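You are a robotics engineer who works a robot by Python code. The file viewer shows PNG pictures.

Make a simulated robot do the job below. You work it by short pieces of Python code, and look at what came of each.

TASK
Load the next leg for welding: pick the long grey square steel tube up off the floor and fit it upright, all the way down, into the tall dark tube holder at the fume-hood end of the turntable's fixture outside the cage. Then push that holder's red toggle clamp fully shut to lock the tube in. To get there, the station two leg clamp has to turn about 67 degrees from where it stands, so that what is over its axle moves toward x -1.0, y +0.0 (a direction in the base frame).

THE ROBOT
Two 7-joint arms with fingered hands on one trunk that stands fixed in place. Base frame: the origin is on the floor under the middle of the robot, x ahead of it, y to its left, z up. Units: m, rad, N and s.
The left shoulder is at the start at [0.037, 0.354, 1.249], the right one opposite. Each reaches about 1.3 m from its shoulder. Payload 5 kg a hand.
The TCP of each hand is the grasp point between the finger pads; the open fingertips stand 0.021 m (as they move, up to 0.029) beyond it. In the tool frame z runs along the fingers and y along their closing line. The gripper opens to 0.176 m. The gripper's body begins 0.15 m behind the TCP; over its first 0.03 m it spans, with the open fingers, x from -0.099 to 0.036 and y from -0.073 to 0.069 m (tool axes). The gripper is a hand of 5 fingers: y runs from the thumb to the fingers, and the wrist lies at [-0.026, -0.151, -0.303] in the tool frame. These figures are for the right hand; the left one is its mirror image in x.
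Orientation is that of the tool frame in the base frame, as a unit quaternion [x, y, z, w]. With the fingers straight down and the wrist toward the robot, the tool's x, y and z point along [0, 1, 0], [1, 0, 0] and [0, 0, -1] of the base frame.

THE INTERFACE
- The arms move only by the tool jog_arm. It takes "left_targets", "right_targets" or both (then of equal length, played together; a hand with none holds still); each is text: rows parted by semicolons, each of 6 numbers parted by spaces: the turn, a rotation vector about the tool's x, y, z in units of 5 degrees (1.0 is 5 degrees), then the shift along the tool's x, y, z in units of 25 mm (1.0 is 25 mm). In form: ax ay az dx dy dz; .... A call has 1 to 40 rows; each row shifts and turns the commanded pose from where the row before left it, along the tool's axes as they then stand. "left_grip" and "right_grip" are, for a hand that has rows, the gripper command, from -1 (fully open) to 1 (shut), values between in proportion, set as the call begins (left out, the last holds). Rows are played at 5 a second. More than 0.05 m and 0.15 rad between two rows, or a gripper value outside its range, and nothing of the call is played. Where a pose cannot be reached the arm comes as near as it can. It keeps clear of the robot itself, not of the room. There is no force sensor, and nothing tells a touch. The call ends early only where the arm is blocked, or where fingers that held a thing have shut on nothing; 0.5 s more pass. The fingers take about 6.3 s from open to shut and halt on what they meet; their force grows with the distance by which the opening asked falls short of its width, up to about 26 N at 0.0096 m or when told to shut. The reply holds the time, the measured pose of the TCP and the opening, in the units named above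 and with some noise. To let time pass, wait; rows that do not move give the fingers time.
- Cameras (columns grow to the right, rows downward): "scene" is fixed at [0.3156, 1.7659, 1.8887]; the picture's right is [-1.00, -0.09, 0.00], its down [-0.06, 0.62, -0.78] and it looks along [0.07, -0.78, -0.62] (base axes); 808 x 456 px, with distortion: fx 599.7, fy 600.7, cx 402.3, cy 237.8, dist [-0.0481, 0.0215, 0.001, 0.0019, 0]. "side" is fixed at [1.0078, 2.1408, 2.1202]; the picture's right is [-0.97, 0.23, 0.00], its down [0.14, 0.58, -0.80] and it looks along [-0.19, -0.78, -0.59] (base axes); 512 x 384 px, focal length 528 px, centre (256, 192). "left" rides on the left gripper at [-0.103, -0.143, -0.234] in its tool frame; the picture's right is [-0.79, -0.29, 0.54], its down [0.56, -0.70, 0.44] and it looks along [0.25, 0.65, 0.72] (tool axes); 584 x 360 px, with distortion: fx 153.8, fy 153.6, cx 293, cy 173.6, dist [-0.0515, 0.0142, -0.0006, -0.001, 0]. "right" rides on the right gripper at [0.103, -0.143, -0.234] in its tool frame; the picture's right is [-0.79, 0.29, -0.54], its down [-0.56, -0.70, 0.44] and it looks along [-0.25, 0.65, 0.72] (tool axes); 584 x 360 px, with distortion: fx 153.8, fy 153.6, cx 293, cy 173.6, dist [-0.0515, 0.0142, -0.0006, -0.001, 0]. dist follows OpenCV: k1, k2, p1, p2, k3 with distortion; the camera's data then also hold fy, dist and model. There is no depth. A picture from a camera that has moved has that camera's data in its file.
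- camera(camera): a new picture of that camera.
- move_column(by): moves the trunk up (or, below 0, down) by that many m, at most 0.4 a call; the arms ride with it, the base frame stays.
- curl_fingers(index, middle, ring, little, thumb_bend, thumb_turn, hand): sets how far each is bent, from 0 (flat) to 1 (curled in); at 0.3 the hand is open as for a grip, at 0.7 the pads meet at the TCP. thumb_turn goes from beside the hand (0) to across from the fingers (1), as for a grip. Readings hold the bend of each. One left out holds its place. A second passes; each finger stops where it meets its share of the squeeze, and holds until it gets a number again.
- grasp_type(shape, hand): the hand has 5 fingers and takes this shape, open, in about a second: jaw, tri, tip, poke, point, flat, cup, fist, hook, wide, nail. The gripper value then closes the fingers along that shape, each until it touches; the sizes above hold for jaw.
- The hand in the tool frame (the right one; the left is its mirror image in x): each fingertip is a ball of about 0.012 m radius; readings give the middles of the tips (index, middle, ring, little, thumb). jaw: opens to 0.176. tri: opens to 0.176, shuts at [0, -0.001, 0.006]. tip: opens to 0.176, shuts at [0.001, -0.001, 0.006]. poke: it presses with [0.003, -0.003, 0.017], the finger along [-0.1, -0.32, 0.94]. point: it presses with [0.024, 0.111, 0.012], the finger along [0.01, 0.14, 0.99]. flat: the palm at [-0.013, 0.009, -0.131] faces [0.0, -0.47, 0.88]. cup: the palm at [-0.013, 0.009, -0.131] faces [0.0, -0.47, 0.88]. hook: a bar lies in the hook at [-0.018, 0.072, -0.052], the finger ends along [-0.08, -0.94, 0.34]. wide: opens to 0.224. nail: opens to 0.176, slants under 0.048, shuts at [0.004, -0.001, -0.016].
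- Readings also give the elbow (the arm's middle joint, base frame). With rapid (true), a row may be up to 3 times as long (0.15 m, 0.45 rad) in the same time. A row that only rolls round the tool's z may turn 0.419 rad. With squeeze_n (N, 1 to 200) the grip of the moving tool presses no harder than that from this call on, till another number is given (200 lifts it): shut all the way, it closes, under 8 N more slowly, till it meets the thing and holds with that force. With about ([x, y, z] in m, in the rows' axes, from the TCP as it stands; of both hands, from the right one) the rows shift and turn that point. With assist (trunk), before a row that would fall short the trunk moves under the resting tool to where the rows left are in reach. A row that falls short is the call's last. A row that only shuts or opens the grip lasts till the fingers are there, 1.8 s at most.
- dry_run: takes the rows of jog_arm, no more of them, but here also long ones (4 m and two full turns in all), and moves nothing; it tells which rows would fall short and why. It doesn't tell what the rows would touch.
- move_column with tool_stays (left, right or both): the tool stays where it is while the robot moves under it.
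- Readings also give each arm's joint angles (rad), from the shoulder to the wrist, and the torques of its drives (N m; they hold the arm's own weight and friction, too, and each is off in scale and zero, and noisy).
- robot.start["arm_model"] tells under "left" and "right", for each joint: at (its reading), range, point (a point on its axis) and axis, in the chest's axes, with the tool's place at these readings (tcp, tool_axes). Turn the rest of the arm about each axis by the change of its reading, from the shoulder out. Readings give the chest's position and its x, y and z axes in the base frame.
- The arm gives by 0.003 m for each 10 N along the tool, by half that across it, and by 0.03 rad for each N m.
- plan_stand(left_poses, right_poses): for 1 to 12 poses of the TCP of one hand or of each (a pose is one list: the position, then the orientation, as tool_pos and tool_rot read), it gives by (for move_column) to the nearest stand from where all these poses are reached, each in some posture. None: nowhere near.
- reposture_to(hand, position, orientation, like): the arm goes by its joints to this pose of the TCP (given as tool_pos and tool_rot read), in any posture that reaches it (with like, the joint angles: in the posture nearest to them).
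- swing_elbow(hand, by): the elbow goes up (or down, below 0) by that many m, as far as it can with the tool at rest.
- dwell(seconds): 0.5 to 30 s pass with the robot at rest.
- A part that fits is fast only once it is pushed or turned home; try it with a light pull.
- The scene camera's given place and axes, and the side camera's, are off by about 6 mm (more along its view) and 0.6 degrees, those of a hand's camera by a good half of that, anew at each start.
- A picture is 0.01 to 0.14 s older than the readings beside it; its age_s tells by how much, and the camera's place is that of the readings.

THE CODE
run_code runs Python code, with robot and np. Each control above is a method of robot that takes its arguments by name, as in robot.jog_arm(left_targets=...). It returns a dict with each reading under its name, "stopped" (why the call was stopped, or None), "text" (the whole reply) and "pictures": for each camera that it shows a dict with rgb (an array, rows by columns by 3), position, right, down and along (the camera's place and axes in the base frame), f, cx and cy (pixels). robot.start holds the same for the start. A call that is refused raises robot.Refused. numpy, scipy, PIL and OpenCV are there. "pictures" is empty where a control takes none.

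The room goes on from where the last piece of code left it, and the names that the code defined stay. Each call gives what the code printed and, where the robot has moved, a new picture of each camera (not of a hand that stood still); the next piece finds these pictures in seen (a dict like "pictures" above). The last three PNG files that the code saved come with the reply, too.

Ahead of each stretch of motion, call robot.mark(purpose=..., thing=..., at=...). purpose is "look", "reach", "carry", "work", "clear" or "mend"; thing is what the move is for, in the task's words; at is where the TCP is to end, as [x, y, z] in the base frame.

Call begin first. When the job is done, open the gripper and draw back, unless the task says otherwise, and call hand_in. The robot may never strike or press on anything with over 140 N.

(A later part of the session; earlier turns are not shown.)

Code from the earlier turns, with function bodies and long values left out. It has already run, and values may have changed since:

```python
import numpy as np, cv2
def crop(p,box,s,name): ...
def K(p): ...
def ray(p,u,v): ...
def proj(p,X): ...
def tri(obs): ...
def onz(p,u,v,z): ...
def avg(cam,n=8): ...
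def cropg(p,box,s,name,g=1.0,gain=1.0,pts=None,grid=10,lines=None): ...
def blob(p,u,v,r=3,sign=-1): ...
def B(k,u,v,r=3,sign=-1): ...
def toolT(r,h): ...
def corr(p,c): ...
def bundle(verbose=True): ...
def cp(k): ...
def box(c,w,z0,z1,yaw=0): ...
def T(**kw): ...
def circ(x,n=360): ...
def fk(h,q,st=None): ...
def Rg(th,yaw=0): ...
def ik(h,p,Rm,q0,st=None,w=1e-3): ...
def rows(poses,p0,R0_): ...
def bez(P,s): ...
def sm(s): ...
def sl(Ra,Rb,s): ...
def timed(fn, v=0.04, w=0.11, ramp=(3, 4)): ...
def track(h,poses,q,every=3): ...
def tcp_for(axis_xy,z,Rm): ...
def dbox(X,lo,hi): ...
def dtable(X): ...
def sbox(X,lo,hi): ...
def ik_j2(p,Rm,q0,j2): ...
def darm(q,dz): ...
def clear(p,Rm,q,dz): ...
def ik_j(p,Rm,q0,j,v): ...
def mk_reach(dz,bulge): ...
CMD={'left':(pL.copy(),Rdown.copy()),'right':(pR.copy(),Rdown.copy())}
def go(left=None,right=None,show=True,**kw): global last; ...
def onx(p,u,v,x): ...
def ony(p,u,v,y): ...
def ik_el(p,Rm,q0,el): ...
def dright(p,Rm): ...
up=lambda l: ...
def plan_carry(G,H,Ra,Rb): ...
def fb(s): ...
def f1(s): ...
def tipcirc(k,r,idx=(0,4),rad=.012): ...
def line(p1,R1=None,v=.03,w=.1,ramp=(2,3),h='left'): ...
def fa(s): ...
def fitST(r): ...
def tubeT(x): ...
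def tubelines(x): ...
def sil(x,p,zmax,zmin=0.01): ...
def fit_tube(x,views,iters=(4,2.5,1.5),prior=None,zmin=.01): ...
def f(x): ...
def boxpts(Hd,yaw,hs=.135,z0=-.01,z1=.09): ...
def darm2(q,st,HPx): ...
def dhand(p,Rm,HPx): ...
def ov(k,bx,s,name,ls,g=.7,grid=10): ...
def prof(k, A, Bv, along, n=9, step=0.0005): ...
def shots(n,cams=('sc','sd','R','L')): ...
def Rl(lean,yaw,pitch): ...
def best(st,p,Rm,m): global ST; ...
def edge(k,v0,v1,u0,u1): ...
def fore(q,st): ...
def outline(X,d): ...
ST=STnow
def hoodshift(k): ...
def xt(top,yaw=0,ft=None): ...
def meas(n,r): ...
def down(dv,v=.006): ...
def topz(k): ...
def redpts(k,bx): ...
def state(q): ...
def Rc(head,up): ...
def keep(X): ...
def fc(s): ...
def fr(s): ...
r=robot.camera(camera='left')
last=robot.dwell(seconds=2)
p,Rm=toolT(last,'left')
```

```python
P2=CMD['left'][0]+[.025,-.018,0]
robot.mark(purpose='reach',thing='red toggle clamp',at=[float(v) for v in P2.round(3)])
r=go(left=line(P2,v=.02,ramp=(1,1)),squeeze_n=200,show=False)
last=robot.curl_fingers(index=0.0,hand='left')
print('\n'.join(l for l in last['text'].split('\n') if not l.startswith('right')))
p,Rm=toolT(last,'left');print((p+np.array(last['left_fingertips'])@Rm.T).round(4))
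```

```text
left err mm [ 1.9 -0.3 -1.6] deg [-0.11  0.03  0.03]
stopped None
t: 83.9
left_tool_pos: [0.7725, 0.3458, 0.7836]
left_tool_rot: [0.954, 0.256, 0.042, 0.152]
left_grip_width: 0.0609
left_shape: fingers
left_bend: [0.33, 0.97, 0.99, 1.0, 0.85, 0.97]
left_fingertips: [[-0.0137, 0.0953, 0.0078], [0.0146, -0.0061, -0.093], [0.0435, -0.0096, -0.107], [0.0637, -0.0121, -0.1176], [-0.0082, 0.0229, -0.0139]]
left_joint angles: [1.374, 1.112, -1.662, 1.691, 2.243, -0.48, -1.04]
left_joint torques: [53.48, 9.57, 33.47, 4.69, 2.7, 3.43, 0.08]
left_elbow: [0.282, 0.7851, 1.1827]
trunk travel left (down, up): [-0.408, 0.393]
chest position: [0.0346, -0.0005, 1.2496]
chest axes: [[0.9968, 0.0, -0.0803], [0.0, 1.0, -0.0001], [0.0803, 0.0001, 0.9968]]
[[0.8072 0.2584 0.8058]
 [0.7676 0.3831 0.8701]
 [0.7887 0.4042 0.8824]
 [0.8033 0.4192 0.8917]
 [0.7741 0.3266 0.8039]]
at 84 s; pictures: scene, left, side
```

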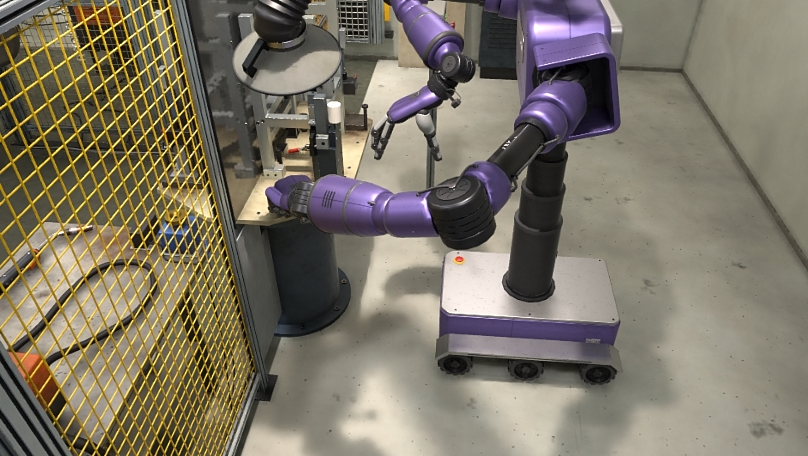

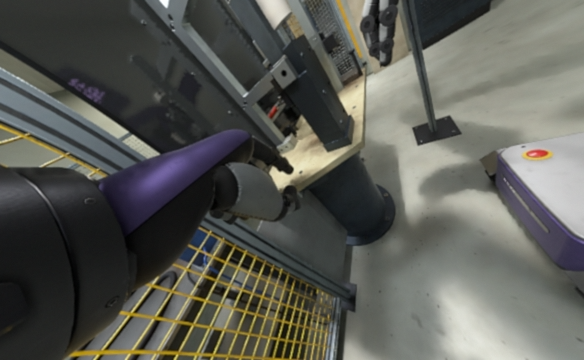

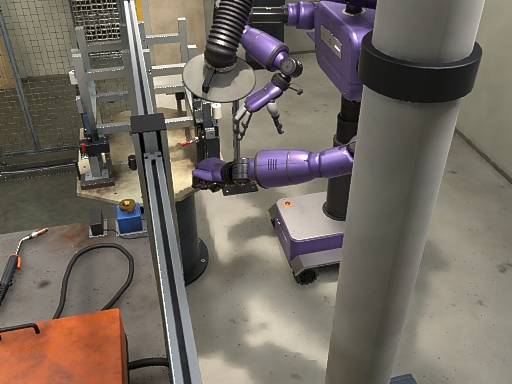

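```python
last=robot.grasp_type(shape='flat',hand='left')
print('\n'.join(l for l in last['text'].split('\n') if not l.startswith('right')))
p,Rm=toolT(last,'left');print((p+np.array(last['left_fingertips'])@Rm.T).round(4))
shots(29);print(hoodshift('sc29'))
ov('L29',(200,40,360,200),6,'a.png',tipcirc('L29',last,idx=range(5)))
ov('sc29',(230,90,380,240),6,'b.png',tipcirc('sc29',last,idx=range(5)))
ov('sd29',(140,100,260,220),7,'c.png',tipcirc('sd29',last,idx=range(5)))
```

```text
t: 84.8
left_tool_pos: [0.7729, 0.3471, 0.7859]
left_tool_rot: [0.953, 0.255, 0.042, 0.157]
left_grip_width: 0.0002
left_shape: flat
left_bend: [0.01, 0.05, 0.03, 0.13, 0.32, 0.1]
left_fingertips: [[-0.0196, 0.1668, -0.0411], [0.0189, 0.1751, -0.0226], [0.0576, 0.1646, -0.0352], [0.0983, 0.118, -0.0494], [-0.0752, 0.0972, -0.0823]]
left_joint angles: [1.365, 1.112, -1.649, 1.686, 2.257, -0.485, -1.058]
left_joint torques: [52.65, 10.01, 32.02, 4.72, 3.16, 3.24, -0.08]
left_elbow: [0.283, 0.7843, 1.1793]
trunk travel left (down, up): [-0.408, 0.393]
chest position: [0.0345, -0.0006, 1.2496]
chest axes: [[0.9968, -0.0001, -0.0802], [0.0, 1.0, 0.0], [0.0802, 0.0, 0.9968]]
[[0.8282 0.2119 0.8783]
 [0.8685 0.2191 0.8635]
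 [0.895  0.2506 0.872 ]
 [0.906  0.3131 0.8705]
 [0.7405 0.2527 0.895 ]]
(-14.0, 2.875)
at 85 s; pictures: scene, left, side, a.png, b.png, c.png
```

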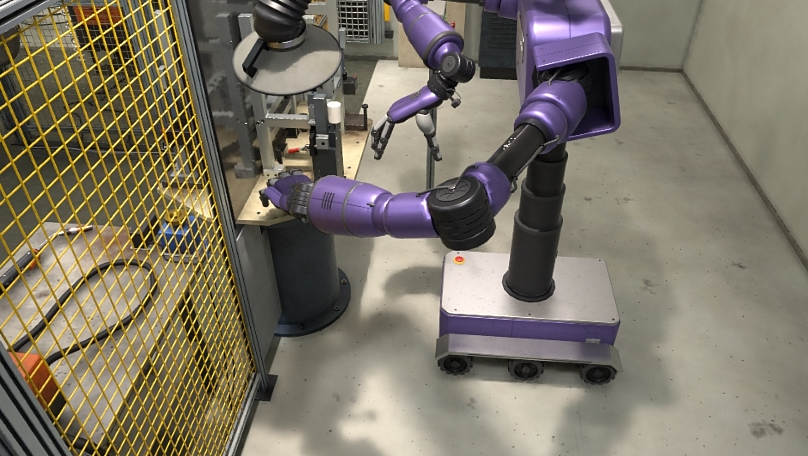

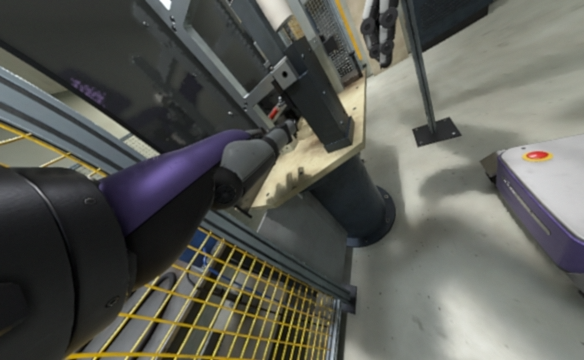

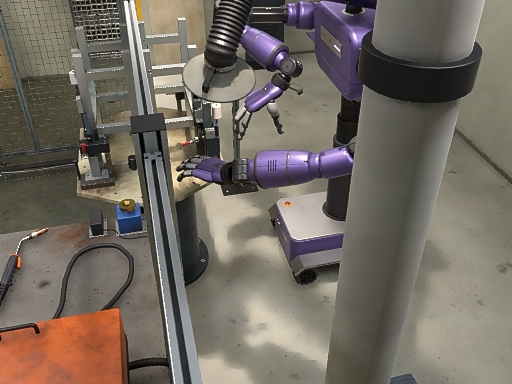

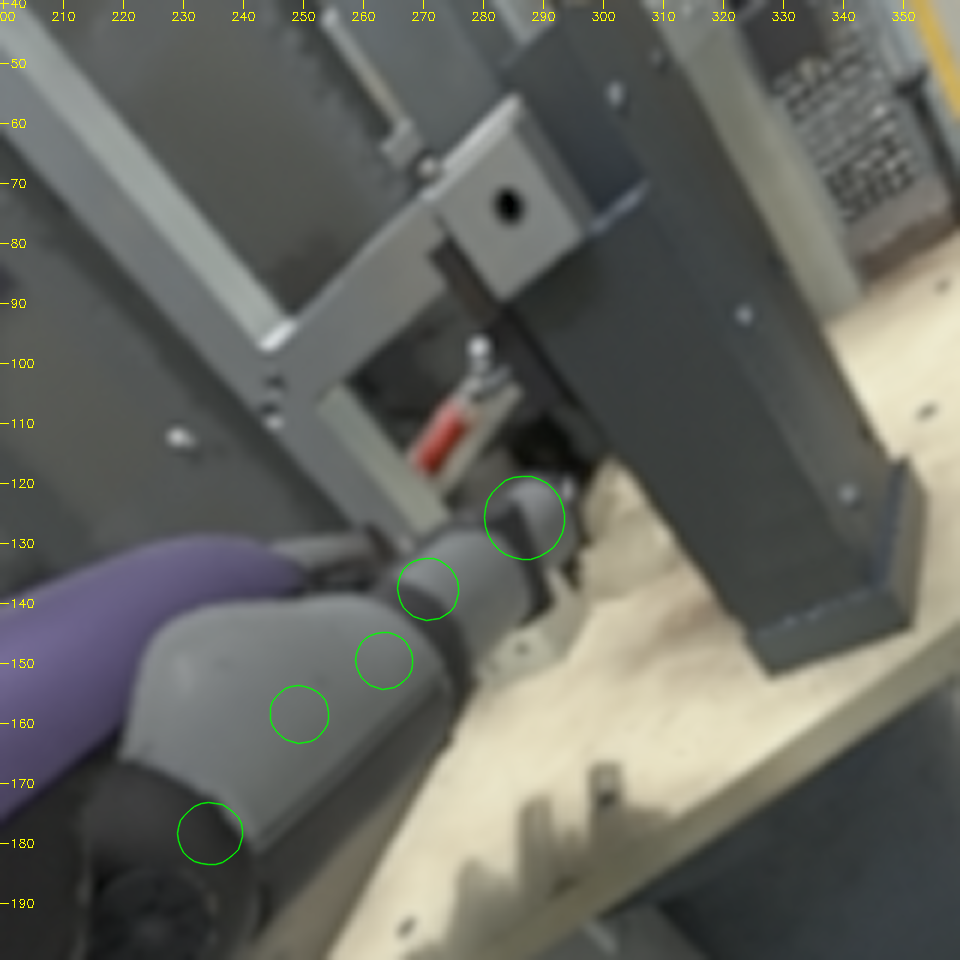

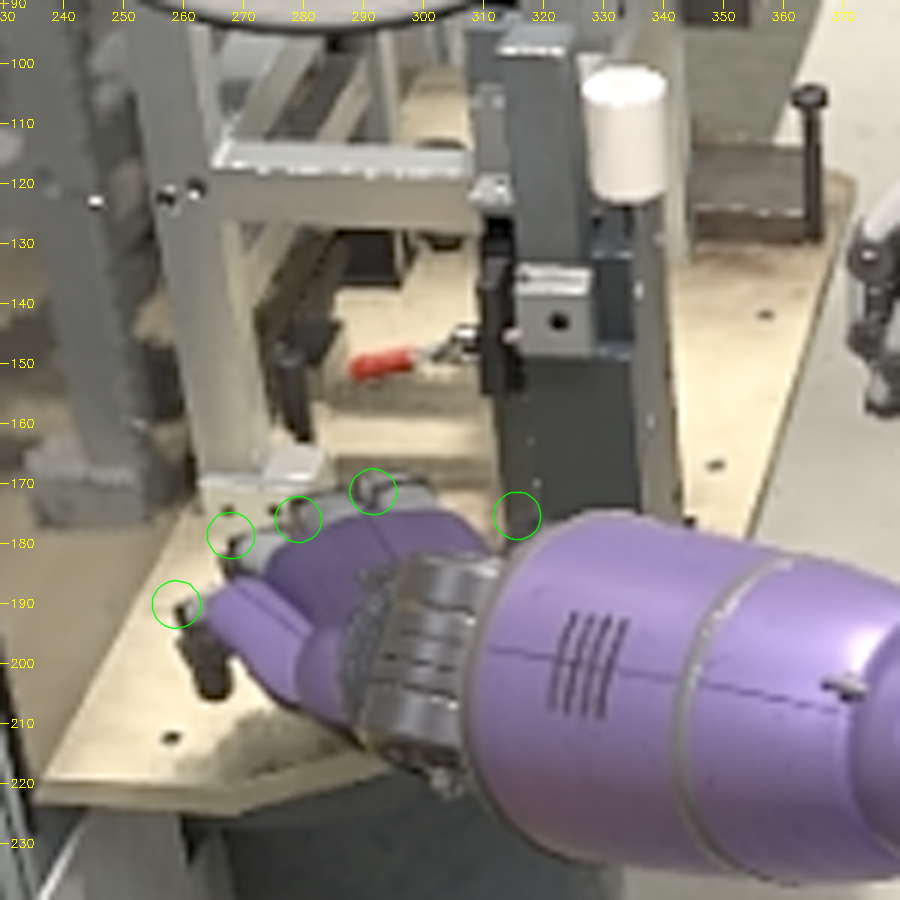

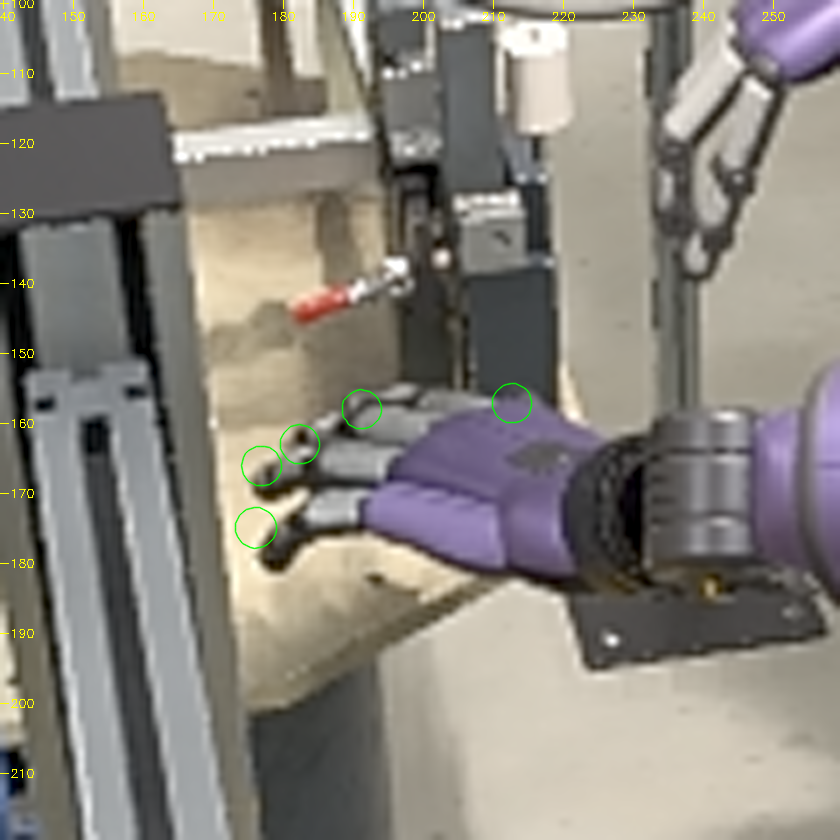

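```python
last=robot.curl_fingers(thumb_bend=0.85,thumb_turn=1.0,hand='left')
print('\n'.join(l for l in last['text'].split('\n') if not l.startswith('right')))
p,Rm=toolT(last,'left');print((p+np.array(last['left_fingertips'])@Rm.T).round(4))
shots(30);print(hoodshift('sc30'))
ov('L30',(200,60,360,220),6,'a.png',tipcirc('L30',last,idx=range(5)))
ov('R30',(160,0,340,140),5,'b.png',tipcirc('R30',last,idx=range(5)))
ov('sd30',(140,100,260,220),7,'c.png',tipcirc('sd30',last,idx=range(5)))
```

```text
t: 86.1
left_tool_pos: [0.7731, 0.3455, 0.7856]
left_tool_rot: [0.953, 0.256, 0.043, 0.153]
left_grip_width: 0.0936
left_shape: fingers
left_bend: [0.0, 0.01, 0.0, 0.01, 0.84, 0.01]
left_fingertips: [[-0.0197, 0.1682, -0.043], [0.0199, 0.1846, -0.0325], [0.0568, 0.1702, -0.0425], [0.0951, 0.1313, -0.0619], [-0.0779, 0.0847, -0.0829]]
left_joint angles: [1.374, 1.112, -1.662, 1.691, 2.241, -0.48, -1.04]
left_joint torques: [53.03, 10.33, 33.89, 4.85, 3.03, 3.72, 0.15]
left_elbow: [0.2828, 0.7825, 1.1786]
trunk travel left (down, up): [-0.408, 0.393]
chest position: [0.0345, -0.0005, 1.2496]
chest axes: [[0.9968, -0.0001, -0.0803], [0.0, 1.0, -0.0001], [0.0803, 0.0001, 0.9968]]
[[0.8291 0.209  0.8792]
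 [0.8728 0.2125 0.8745]
 [0.8963 0.2456 0.8796]
 [0.9078 0.302  0.8859]
 [0.7327 0.2592 0.8906]]
(-14.0, 2.875)
at 86 s; pictures: scene, left, side, a.png, b.png, c.png
```

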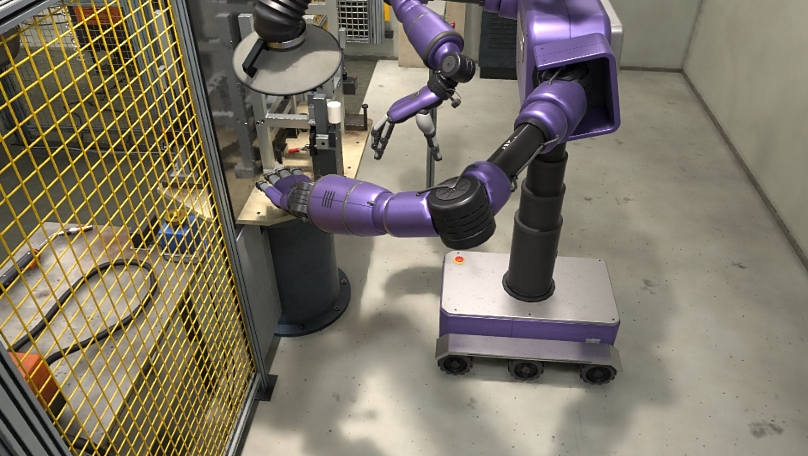

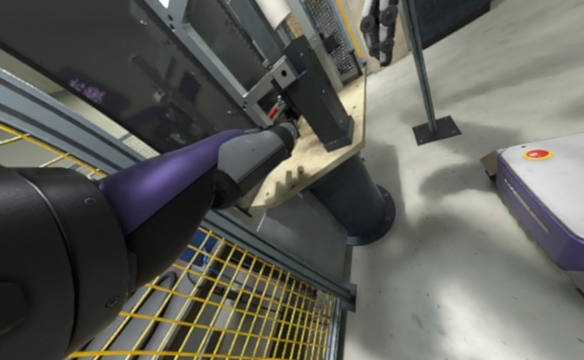

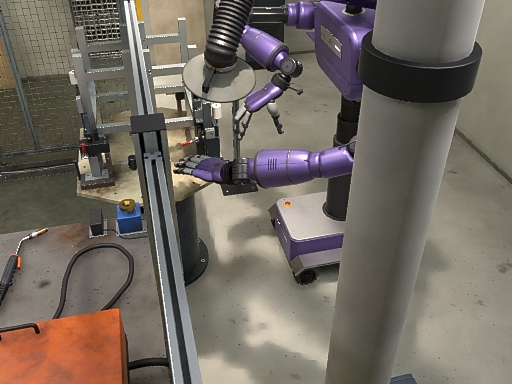

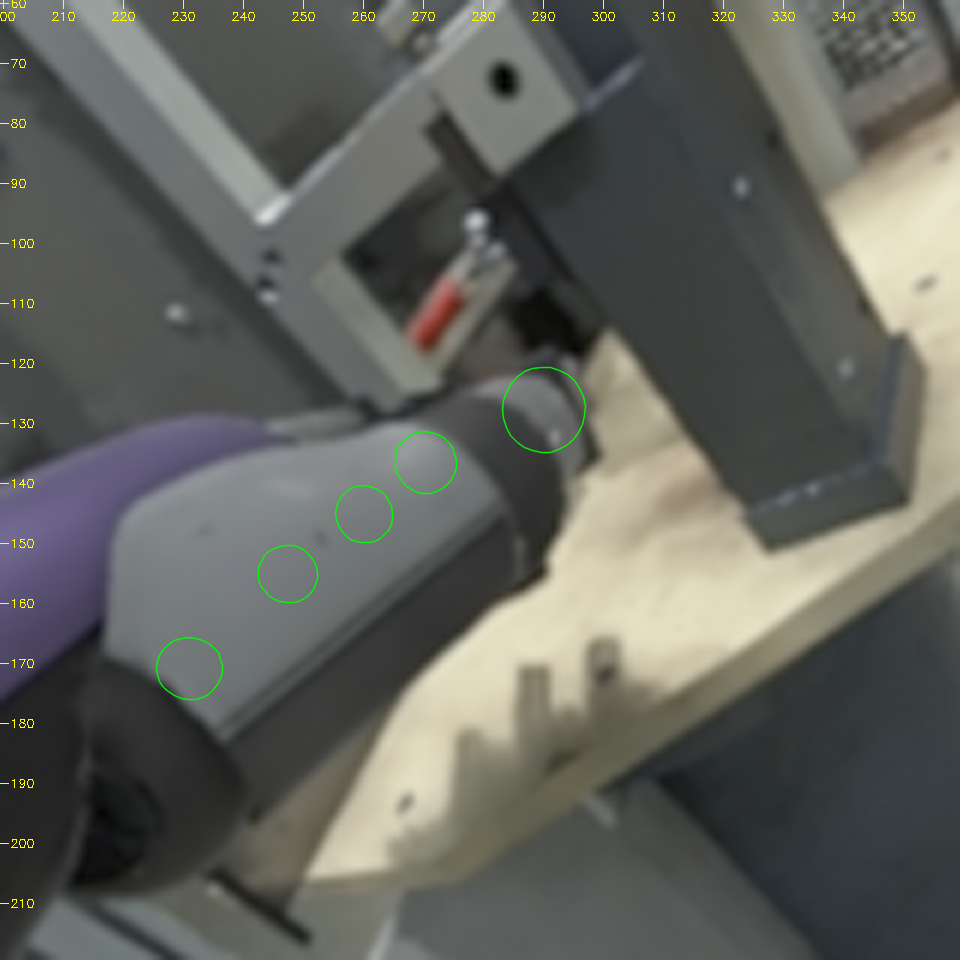

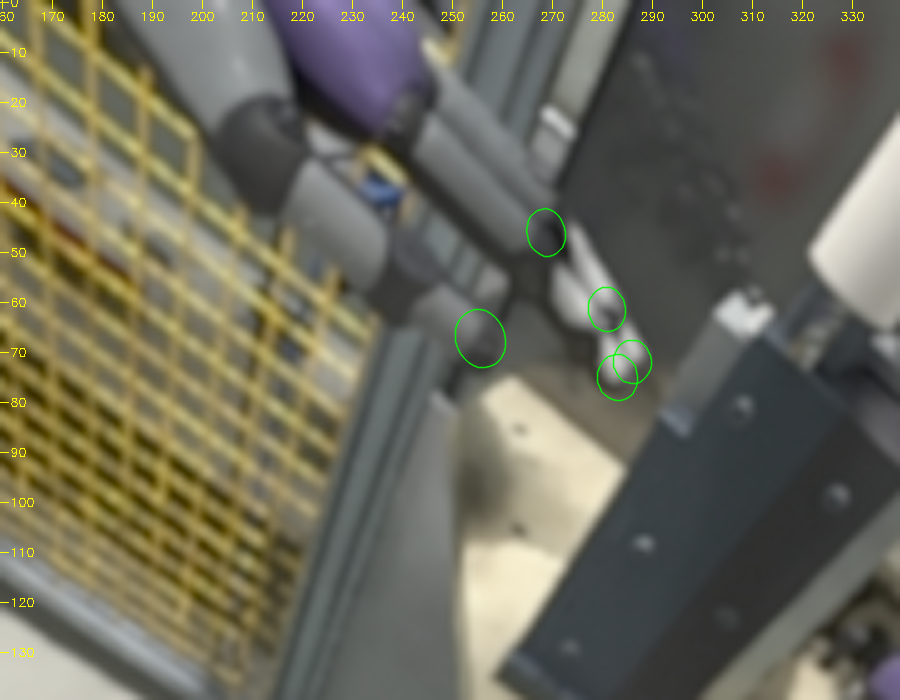

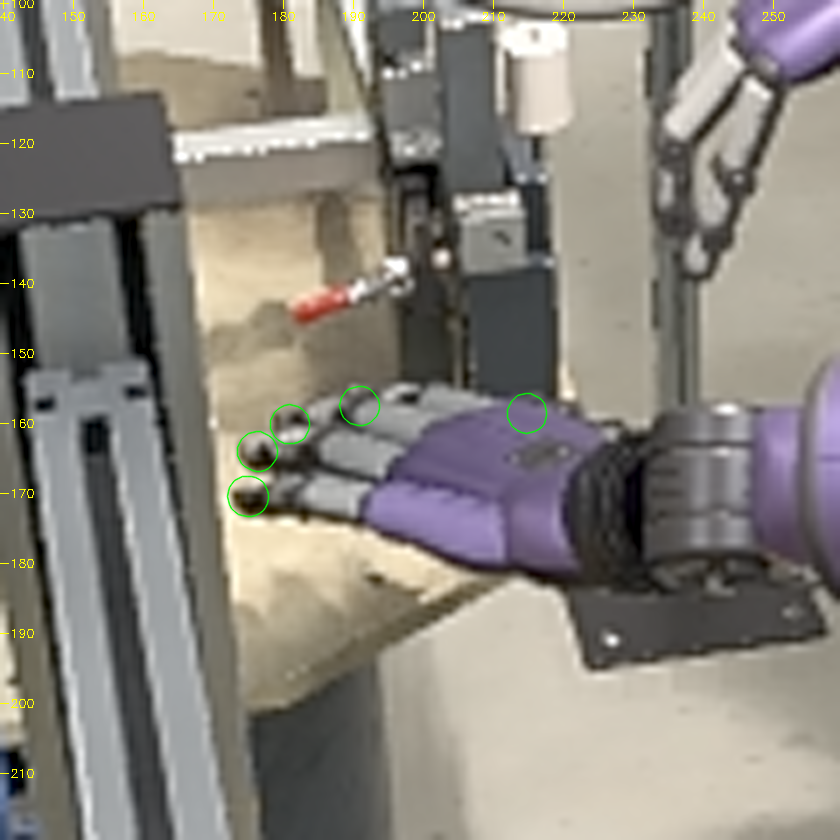

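```python
print('screw',T(L27=(278,76.3),L30=(283.5,72.3),sc29=(322.4,142.7)))
print('block corner -x,+y bottom',T(L27=(289.8,83),L30=(297,77.8),sc29=(327.8,148.6),R27=(295.8,85.5)))
print('block corner +x,+y bottom',T(L27=(278.3,92),L30=(282.6,88.8),sc29=(316,148.3)))
print('base corner +x +y',T(L27=(321,149.5),L30=(328,151.3),sc24=(321,196.5)))
for k,bx in (('L27',(258,100,282,124)),('L30',(260,100,284,124)),('sc30',(283,140,303,160)),('sd30',(178,135,194,150))):
    print(k,redpts(k,bx))
c={k:tuple(redpts(k,bx)[0]) for k,bx in (('L27',(258,100,282,124)),('L30',(260,100,284,124)),('sc30',(283,140,303,160)),('sd30',(178,135,194,150)))}
print(T(**c))
for k in c: print(k,ony(cp(k),*c[k],.1276) if False else '')
FT=np.array(last['left_fingertips']);TIP=FT[0]
for head,up in [(-75,18),(-80,18),(-80,28),(-83,25)]:
    Rm=Rc(head,up);q=np.array(last['left_joint angles']);print(head,up)
    for t in [(.843,.16,.88),(.843,.113,.882),(.847,.113,.92),(.835,.113,.951),(.825,.113,.96)]:
        p=np.array(t)-Rm@TIP;q,e=ik('left',p,Rm,q,ST);W=p+FT@Rm.T
        print(' ',q.round(2),round(e,4),state(q)[:95],'thumb',W[4].round(3),'little',W[3].round(3),'mid',W[1].round(3))
```

```text
screw (array([0.7311, 0.1661, 0.9611]), [array([-0.1,  0.5]), array([-0.2,  0.1]), array([ 0.3, -0.2])])
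block corner -x,+y bottom (array([0.719 , 0.1559, 0.9341]), [array([1.6, 0.2]), array([1. , 1.7]), array([0., 0.]), array([ 1.4, -2.6])])
block corner +x,+y bottom (array([0.7544, 0.1636, 0.9382]), [array([-0.4, -0. ]), array([0.3, 0.4]), array([ 0.2, -0.1])])
base corner +x +y (array([0.756 , 0.1584, 0.7507]), [array([0., 0.]), array([-0.,  0.]), array([ 0., -0.])])
L27 (array([269.04594415, 112.66008735]), array([-2.38497608,  3.99113738]))
L30 (array([272.23322575, 111.92123005]), array([-2.78028301,  4.44143209]))
sc30 (array([293.54184986, 147.47018206]), array([-5.27775562,  4.13419236]))
sd30 (array([183.78430813, 141.43239328]), array([-4.26205945, -3.17753553]))
(array([0.8447, 0.1194, 0.9084]), [array([ 0.2, -0.6]), array([ 0.2, -0.6]), array([-1. ,  0.5]), array([0.2, 0.1])])
L27 
L30 
sc30 
sd30 
-75 18
  [ 1.35  0.9  -1.55  1.38  2.38 -0.82 -1.32] 0.0 tcp [0.824 0.307 0.787] wr [0.79 0.54 1.03] el [0.38 0.72 1.15] hood 0.091 0.143 right 0.281 fi thumb [0.763 0.234 0.892] little [0.943 0.229 0.887] mid [0.886 0.152 0.875]
  [ 1.37  0.86 -1.58  1.41  2.35 -0.75 -1.25] 0.0 tcp [0.824 0.26  0.789] wr [0.79 0.5  1.03] el [0.39 0.71 1.15] hood 0.086 0.152 right 0.252 fi thumb [0.763 0.187 0.894] little [0.943 0.182 0.889] mid [0.886 0.105 0.877]
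  [ 1.42  0.87 -1.58  1.43  2.34 -0.78 -1.2 ] 0.0 tcp [0.828 0.26  0.827] wr [0.79 0.5  1.07] el [0.4  0.71 1.17] hood 0.061 0.114 right 0.260 fi thumb [0.767 0.187 0.932] little [0.947 0.182 0.927] mid [0.89  0.105 0.915]
  [ 1.46  0.9  -1.59  1.5   2.32 -0.78 -1.15] 0.0 tcp [0.816 0.26  0.858] wr [0.78 0.5  1.1 ] el [0.39 0.72 1.18] hood 0.039 0.083 right 0.258 fi thumb [0.755 0.187 0.963] little [0.935 0.182 0.958] mid [0.878 0.105 0.946]
  [ 1.48  0.92 -1.59  1.53  2.32 -0.77 -1.12] 0.0 tcp [0.806 0.26  0.867] wr [0.77 0.5  1.11] el [0.38 0.73 1.19] hood 0.031 0.074 right 0.251 fi thumb [0.745 0.187 0.972] little [0.925 0.182 0.967] mid [0.868 0.105 0.955]
-80 18
  [ 1.35  0.83 -1.53  1.25  2.42 -0.94 -1.41] 0.0 tcp [0.837 0.308 0.787] wr [0.82 0.55 1.03] el [0.4  0.7  1.14] hood 0.087 0.142 right 0.288 fi thumb [0.77  0.24  0.892] little [0.949 0.22  0.887] mid [0.885 0.148 0.875]
  [ 1.36  0.8  -1.55  1.29  2.39 -0.88 -1.35] 0.0 tcp [0.837 0.261 0.789] wr [0.82 0.5  1.03] el [0.41 0.69 1.14] hood 0.083 0.152 right 0.260 fi thumb [0.77  0.193 0.894] little [0.949 0.173 0.889] mid [0.885 0.101 0.877]
  [ 1.41  0.81 -1.55  1.32  2.38 -0.9  -1.31] 0.0 tcp [0.841 0.261 0.827] wr [0.83 0.5  1.07] el [0.41 0.69 1.16] hood 0.058 0.114 right 0.268 fi thumb [0.774 0.193 0.932] little [0.953 0.173 0.927] mid [0.889 0.101 0.915]
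  [ 1.45  0.84 -1.56  1.38  2.37 -0.9  -1.25] 0.0 tcp [0.829 0.261 0.858] wr [0.81 0.5  1.1 ] el [0.41 0.7  1.18] hood 0.040 0.083 right 0.266 fi thumb [0.762 0.193 0.963] little [0.941 0.173 0.958] mid [0.877 0.101 0.946]
  [ 1.46  0.87 -1.56  1.42  2.37 -0.89 -1.23] 0.0 tcp [0.819 0.261 0.867] wr [0.8  0.5  1.11] el [0.4  0.71 1.18] hood 0.034 0.074 right 0.260 fi thumb [0.752 0.193 0.972] little [0.931 0.173 0.967] mid [0.867 0.101 0.955]
-80 28
  [ 1.19  0.8  -1.39  1.16  2.56 -0.98 -1.61] 0.0 tcp [0.84  0.29  0.763] wr [0.82 0.57 0.96] el [0.39 0.69 1.09] hood 0.146 0.210 right 0.285 fi thumb [0.77  0.241 0.876] little [0.949 0.221 0.879] mid [0.885 0.148 0.878]
  [ 1.2   0.77 -1.41  1.21  2.54 -0.91 -1.56] 0.0 tcp [0.84  0.243 0.765] wr [0.82 0.52 0.96] el [0.4  0.68 1.09] hood 0.144 0.216 right 0.257 fi thumb [0.77  0.194 0.878] little [0.949 0.174 0.881] mid [0.885 0.101 0.88 ]
  [ 1.25  0.79 -1.42  1.24  2.53 -0.91 -1.51] 0.0 tcp [0.844 0.243 0.803] wr [0.82 0.52 1.  ] el [0.4  0.68 1.11] hood 0.120 0.178 right 0.264 fi thumb [0.774 0.194 0.916] little [0.953 0.174 0.919] mid [0.889 0.101 0.918]
  [ 1.28  0.83 -1.42  1.32  2.52 -0.89 -1.45] 0.0 tcp [0.832 0.243 0.834] wr [0.81 0.52 1.03] el [0.39 0.7  1.12] hood 0.102 0.147 right 0.259 fi thumb [0.762 0.194 0.947] little [0.941 0.174 0.95 ] mid [0.877 0.101 0.949]
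  [ 1.29  0.86 -1.43  1.37  2.51 -0.88 -1.43] 0.0 tcp [0.822 0.243 0.843] wr [0.8  0.52 1.04] el [0.39 0.71 1.13] hood 0.098 0.138 right 0.251 fi thumb [0.752 0.194 0.956] little [0.931 0.174 0.959] mid [0.867 0.101 0.958]
-83 25
  [ 1.25  0.77 -1.43  1.11  2.53 -1.05 -1.59] 0.0 tcp [0.846 0.296 0.77 ] wr [0.84 0.56 0.98] el [0.41 0.68 1.1 ] hood 0.124 0.189 right 0.290 fi thumb [0.774 0.245 0.881] little [0.952 0.215 0.882] mid [0.885 0.146 0.877]
  [ 1.26  0.74 -1.45  1.16  2.51 -0.98 -1.55] 0.0 tcp [0.846 0.249 0.772] wr [0.84 0.51 0.98] el [0.42 0.66 1.1 ] hood 0.122 0.196 right 0.263 fi thumb [0.774 0.198 0.883] little [0.952 0.168 0.884] mid [0.885 0.099 0.879]
  [ 1.31  0.76 -1.45  1.19  2.5  -0.99 -1.49] 0.0 tcp [0.85  0.249 0.81 ] wr [0.84 0.51 1.02] el [0.42 0.67 1.12] hood 0.098 0.158 right 0.269 fi thumb [0.778 0.198 0.921] little [0.956 0.168 0.922] mid [0.889 0.099 0.917]
  [ 1.34  0.8  -1.46  1.27  2.49 -0.97 -1.44] 0.0 tcp [0.838 0.249 0.841] wr [0.83 0.51 1.05] el [0.41 0.69 1.14] hood 0.081 0.127 right 0.266 fi thumb [0.766 0.198 0.952] little [0.944 0.168 0.953] mid [0.877 0.099 0.948]
  [ 1.35  0.82 -1.46  1.31  2.49 -0.96 -1.42] 0.0 tcp [0.828 0.249 0.85 ] wr [0.82 0.51 1.06] el [0.4  0.7  1.14] hood 0.076 0.118 right 0.258 fi thumb [0.756 0.198 0.961] little [0.934 0.168 0.962] mid [0.867 0.099 0.957]
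at 86 s; pictures: none, as the robot has not moved
```

```python
print('handle',T(L27=(269.05,112.66),L30=(272.23,111.92),sc30=(293.2,150),sd30=(185.2,142.8)))
print('weld',T(L27=(243.5,96.3),L30=(244,95),sc30=(267.5,115.5)))
print('xbar lower inner corner',T(L27=(250.3,106.5),L30=(251.3,106),sc30=(268.5,126.3)))
cropg(cp('L30'),(225,55,305,135),12,'a.png',g=.7)
cropg(cp('sc30'),(250,95,335,180),11,'b.png')
cropg(cp('sd30'),(160,105,220,165),15,'c.png')
```

```text
handle (array([0.84  , 0.1291, 0.9081]), [array([-0.1,  0.4]), array([0.1, 0.4]), array([ 0.1, -0.3]), array([ 0.1, -0.2])])
weld (array([0.9355, 0.0566, 0.9881]), [array([-0.3,  0. ]), array([ 0.4, -0.2]), array([-0.1,  0.1])])
xbar lower inner corner (array([0.9358, 0.0639, 0.9517]), [array([-0.3, -0. ]), array([ 0.4, -0.5]), array([-0.3,  0.3])])
at 86 s; pictures: a.png, b.png, c.png
```

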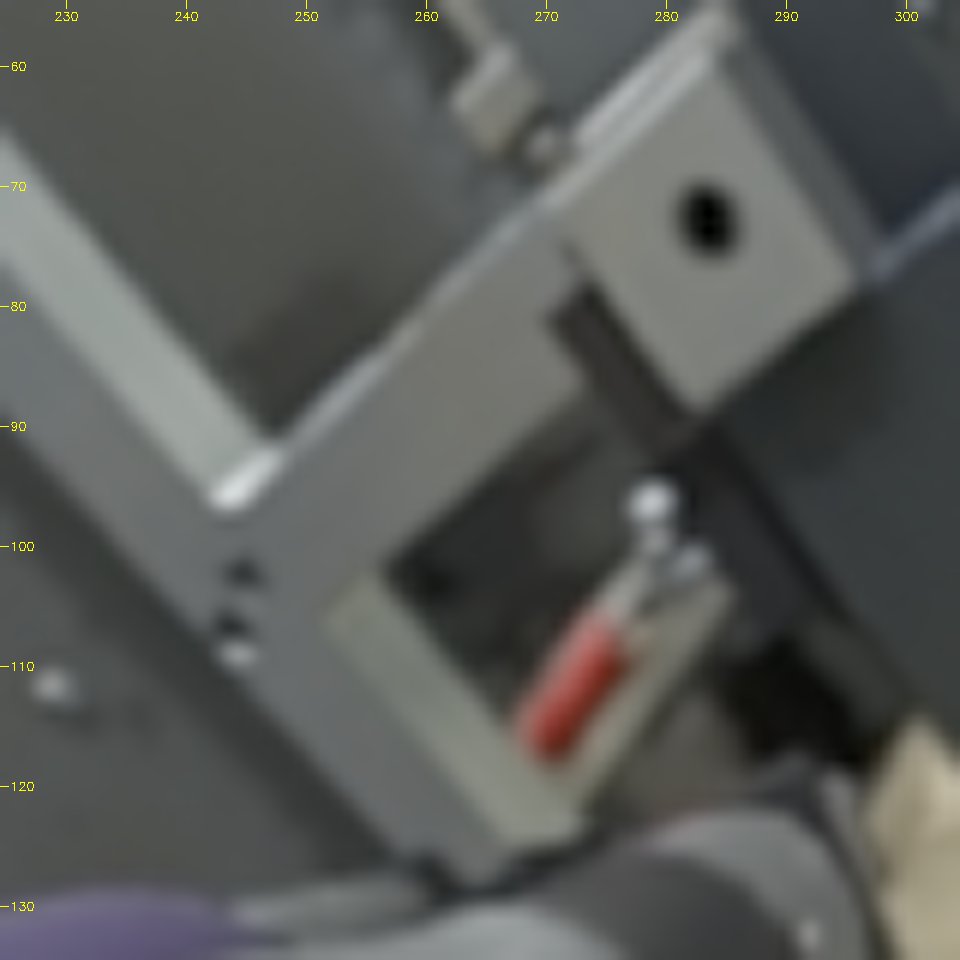

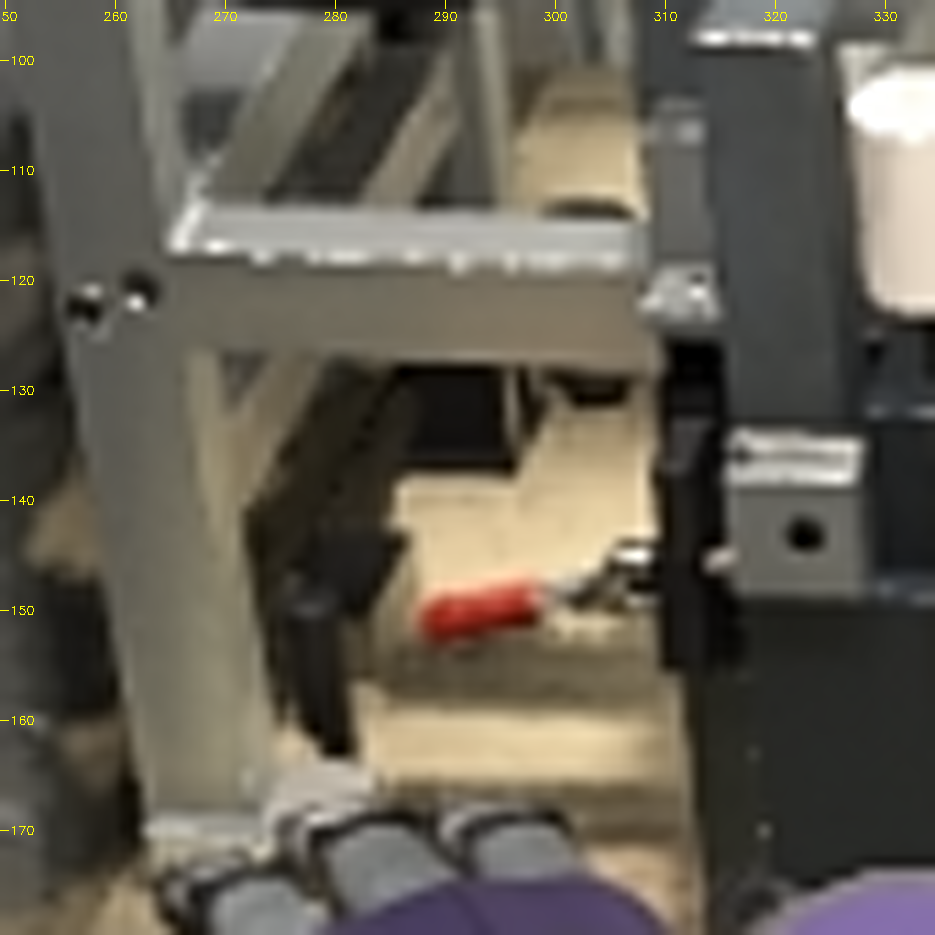

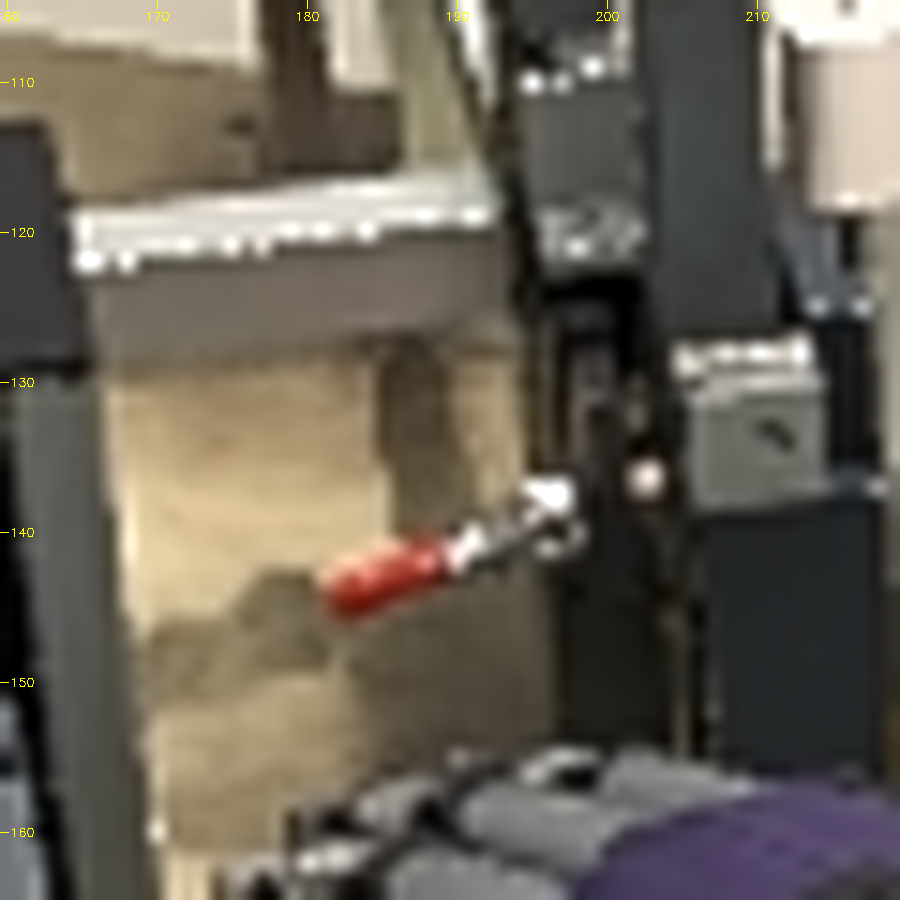

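```python
RP=Rc(-79,27);OFF=np.array([.002,0,0])
p0,R0=CMD['left'];t0=p0+R0@TIP;t1=np.array([.843,.114,.880])-OFF
def fin(s):
    Rm=sl(R0,RP,min(1,s/.85) if False else np.sin(s*np.pi/2));return bez([t0,[.838,.185,.877],[.840,.15,.878],t1],s)-Rm@TIP,Rm
ps=timed(fin,v=.018,w=.06,ramp=(2,3));q=np.array(last['left_joint angles'])
for p,Rm in ps:
    q,e=ik('left',p,Rm,q,ST);W=p+FT@Rm.T;print(q.round(2),state(q)[:82],W[0].round(3),W[4].round(3),W[3].round(3))
d=robot.dry_run(left_targets=rows(ps,*CMD['left']))['text'];print(d)
if d.startswith('every row'):
    robot.mark(purpose='reach',thing='red toggle clamp',at=[float(v) for v in ps[-1][0].round(3)])
    r=go(left=ps)
    p,Rm=toolT(last,'left');print((p+np.array(last['left_fingertips'])@Rm.T).round(4));print(state(np.array(last['left_joint angles'])))
    shots(31);print(hoodshift('sc31'))
    ov('L31',(220,50,360,190),7,'a.png',tipcirc('L31',last,idx=(0,4)))
    ov('sc31',(240,100,340,200),9,'b.png',tipcirc('sc31',last,idx=range(5)))
    ov('sd31',(160,105,220,165),15,'c.png',tipcirc('sd31',last,idx=range(5)))
```

```text
[ 1.36  1.1  -1.64  1.67  2.27 -0.5  -1.07] tcp [0.774 0.344 0.784] wr [0.68 0.57 1.02] el [0.3  0.78 1.17] hood 0.098 0.146 r [0.828 0.207 0.878] [0.733 0.259 0.89 ] [0.908 0.298 0.884]
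[ 1.33  1.08 -1.6   1.63  2.32 -0.54 -1.15] tcp [0.781 0.339 0.782] wr [0.69 0.57 1.02] el [0.31 0.78 1.16] hood 0.103 0.152 r [0.83  0.202 0.878] [0.736 0.257 0.888] [0.913 0.291 0.883]
[ 1.29  1.04 -1.55  1.56  2.38 -0.61 -1.25] tcp [0.791 0.332 0.778] wr [0.71 0.57 1.01] el [0.32 0.77 1.15] hood 0.110 0.162 r [0.832 0.194 0.878] [0.741 0.254 0.886] [0.92  0.279 0.882]
[ 1.26  1.   -1.51  1.5   2.43 -0.67 -1.33] tcp [0.801 0.323 0.775] wr [0.73 0.57 1.  ] el [0.33 0.75 1.13] hood 0.119 0.171 r [0.835 0.186 0.878] [0.746 0.25  0.884] [0.926 0.266 0.881]
[ 1.24  0.96 -1.48  1.43  2.47 -0.73 -1.4 ] tcp [0.81  0.312 0.772] wr [0.75 0.57 0.99] el [0.35 0.74 1.12] hood 0.128 0.180 r [0.836 0.176 0.878] [0.751 0.244 0.882] [0.932 0.252 0.88 ]
[ 1.22  0.91 -1.45  1.36  2.5  -0.79 -1.46] tcp [0.819 0.299 0.769] wr [0.77 0.56 0.98] el [0.36 0.73 1.11] hood 0.136 0.189 r [0.838 0.164 0.878] [0.756 0.237 0.88 ] [0.937 0.236 0.879]
[ 1.21  0.86 -1.44  1.3   2.52 -0.84 -1.5 ] tcp [0.826 0.285 0.767] wr [0.79 0.55 0.97] el [0.37 0.71 1.1 ] hood 0.139 0.196 r [0.839 0.151 0.878] [0.761 0.227 0.878] [0.941 0.219 0.879]
[ 1.21  0.83 -1.43  1.26  2.53 -0.87 -1.53] tcp [0.832 0.27  0.765] wr [0.8  0.54 0.97] el [0.39 0.7  1.1 ] hood 0.140 0.203 r [0.84  0.137 0.879] [0.764 0.215 0.877] [0.944 0.202 0.879]
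[ 1.21  0.81 -1.43  1.25  2.53 -0.88 -1.54] tcp [0.834 0.258 0.765] wr [0.81 0.53 0.97] el [0.39 0.69 1.09] hood 0.141 0.208 r [0.841 0.126 0.879] [0.765 0.205 0.877] [0.945 0.189 0.88 ]
[ 1.21  0.8  -1.43  1.25  2.53 -0.88 -1.54] tcp [0.835 0.25  0.765] wr [0.81 0.52 0.97] el [0.4  0.69 1.09] hood 0.141 0.210 r [0.841 0.118 0.88 ] [0.766 0.198 0.877] [0.946 0.181 0.88 ]
[ 1.21  0.79 -1.43  1.25  2.52 -0.87 -1.53] tcp [0.835 0.246 0.765] wr [0.81 0.52 0.97] el [0.4  0.68 1.09] hood 0.140 0.211 r [0.841 0.114 0.88 ] [0.766 0.194 0.878] [0.946 0.177 0.88 ]
every row is in reach
left fingertips at the last pose, as now bent (base frame): [[0.843, 0.115, 0.879], [0.885, 0.104, 0.878], [0.919, 0.128, 0.879], [0.948, 0.178, 0.88], [0.768, 0.194, 0.876]]
left err mm [ 1.5  0.2 -1.8] deg [ 0.06 -0.15  0.13]
stopped None
t: 88.8
left_tool_pos: [0.837, 0.2459, 0.7635]
left_tool_rot: [0.968, 0.094, 0.024, 0.232]
left_grip_width: 0.1328
left_shape: fingers
left_bend: [0.0, 0.01, 0.0, 0.01, 0.88, 0.3]
left_fingertips: [[-0.0197, 0.1682, -0.043], [0.0199, 0.1846, -0.0325], [0.0568, 0.1702, -0.0425], [0.0951, 0.1313, -0.0619], [-0.0955, 0.041, -0.0564]]
left_joint angles: [1.175, 0.787, -1.36, 1.246, 2.464, -0.888, -1.506]
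left_joint torques: [64.46, 10.7, 31.76, 9.64, 6.26, 0.4, 0.21]
left_elbow: [0.3797, 0.6826, 1.0887]
left joints allow a turn about the tool's z of: [1.745, -1.047]
trunk travel left (down, up): [-0.408, 0.393]
chest position: [0.0354, -0.0007, 1.2487]
chest axes: [[0.9967, -0.0001, -0.081], [0.0, 1.0, -0.0002], [0.081, 0.0002, 0.9967]]
[[0.8425 0.1141 0.8781]
 [0.8851 0.1027 0.8762]
 [0.918  0.1269 0.8787]
 [0.9472 0.1769 0.8785]
 [0.7452 0.2167 0.8321]]
tcp [0.838 0.247 0.764] wr [0.81 0.52 0.97] el [0.39 0.68 1.08] hood 0.150 0.211 right 0.257 fix -0.017
(-14.0, 2.875)
at 89 s; pictures: scene, left, side, a.png, b.png, c.png
```

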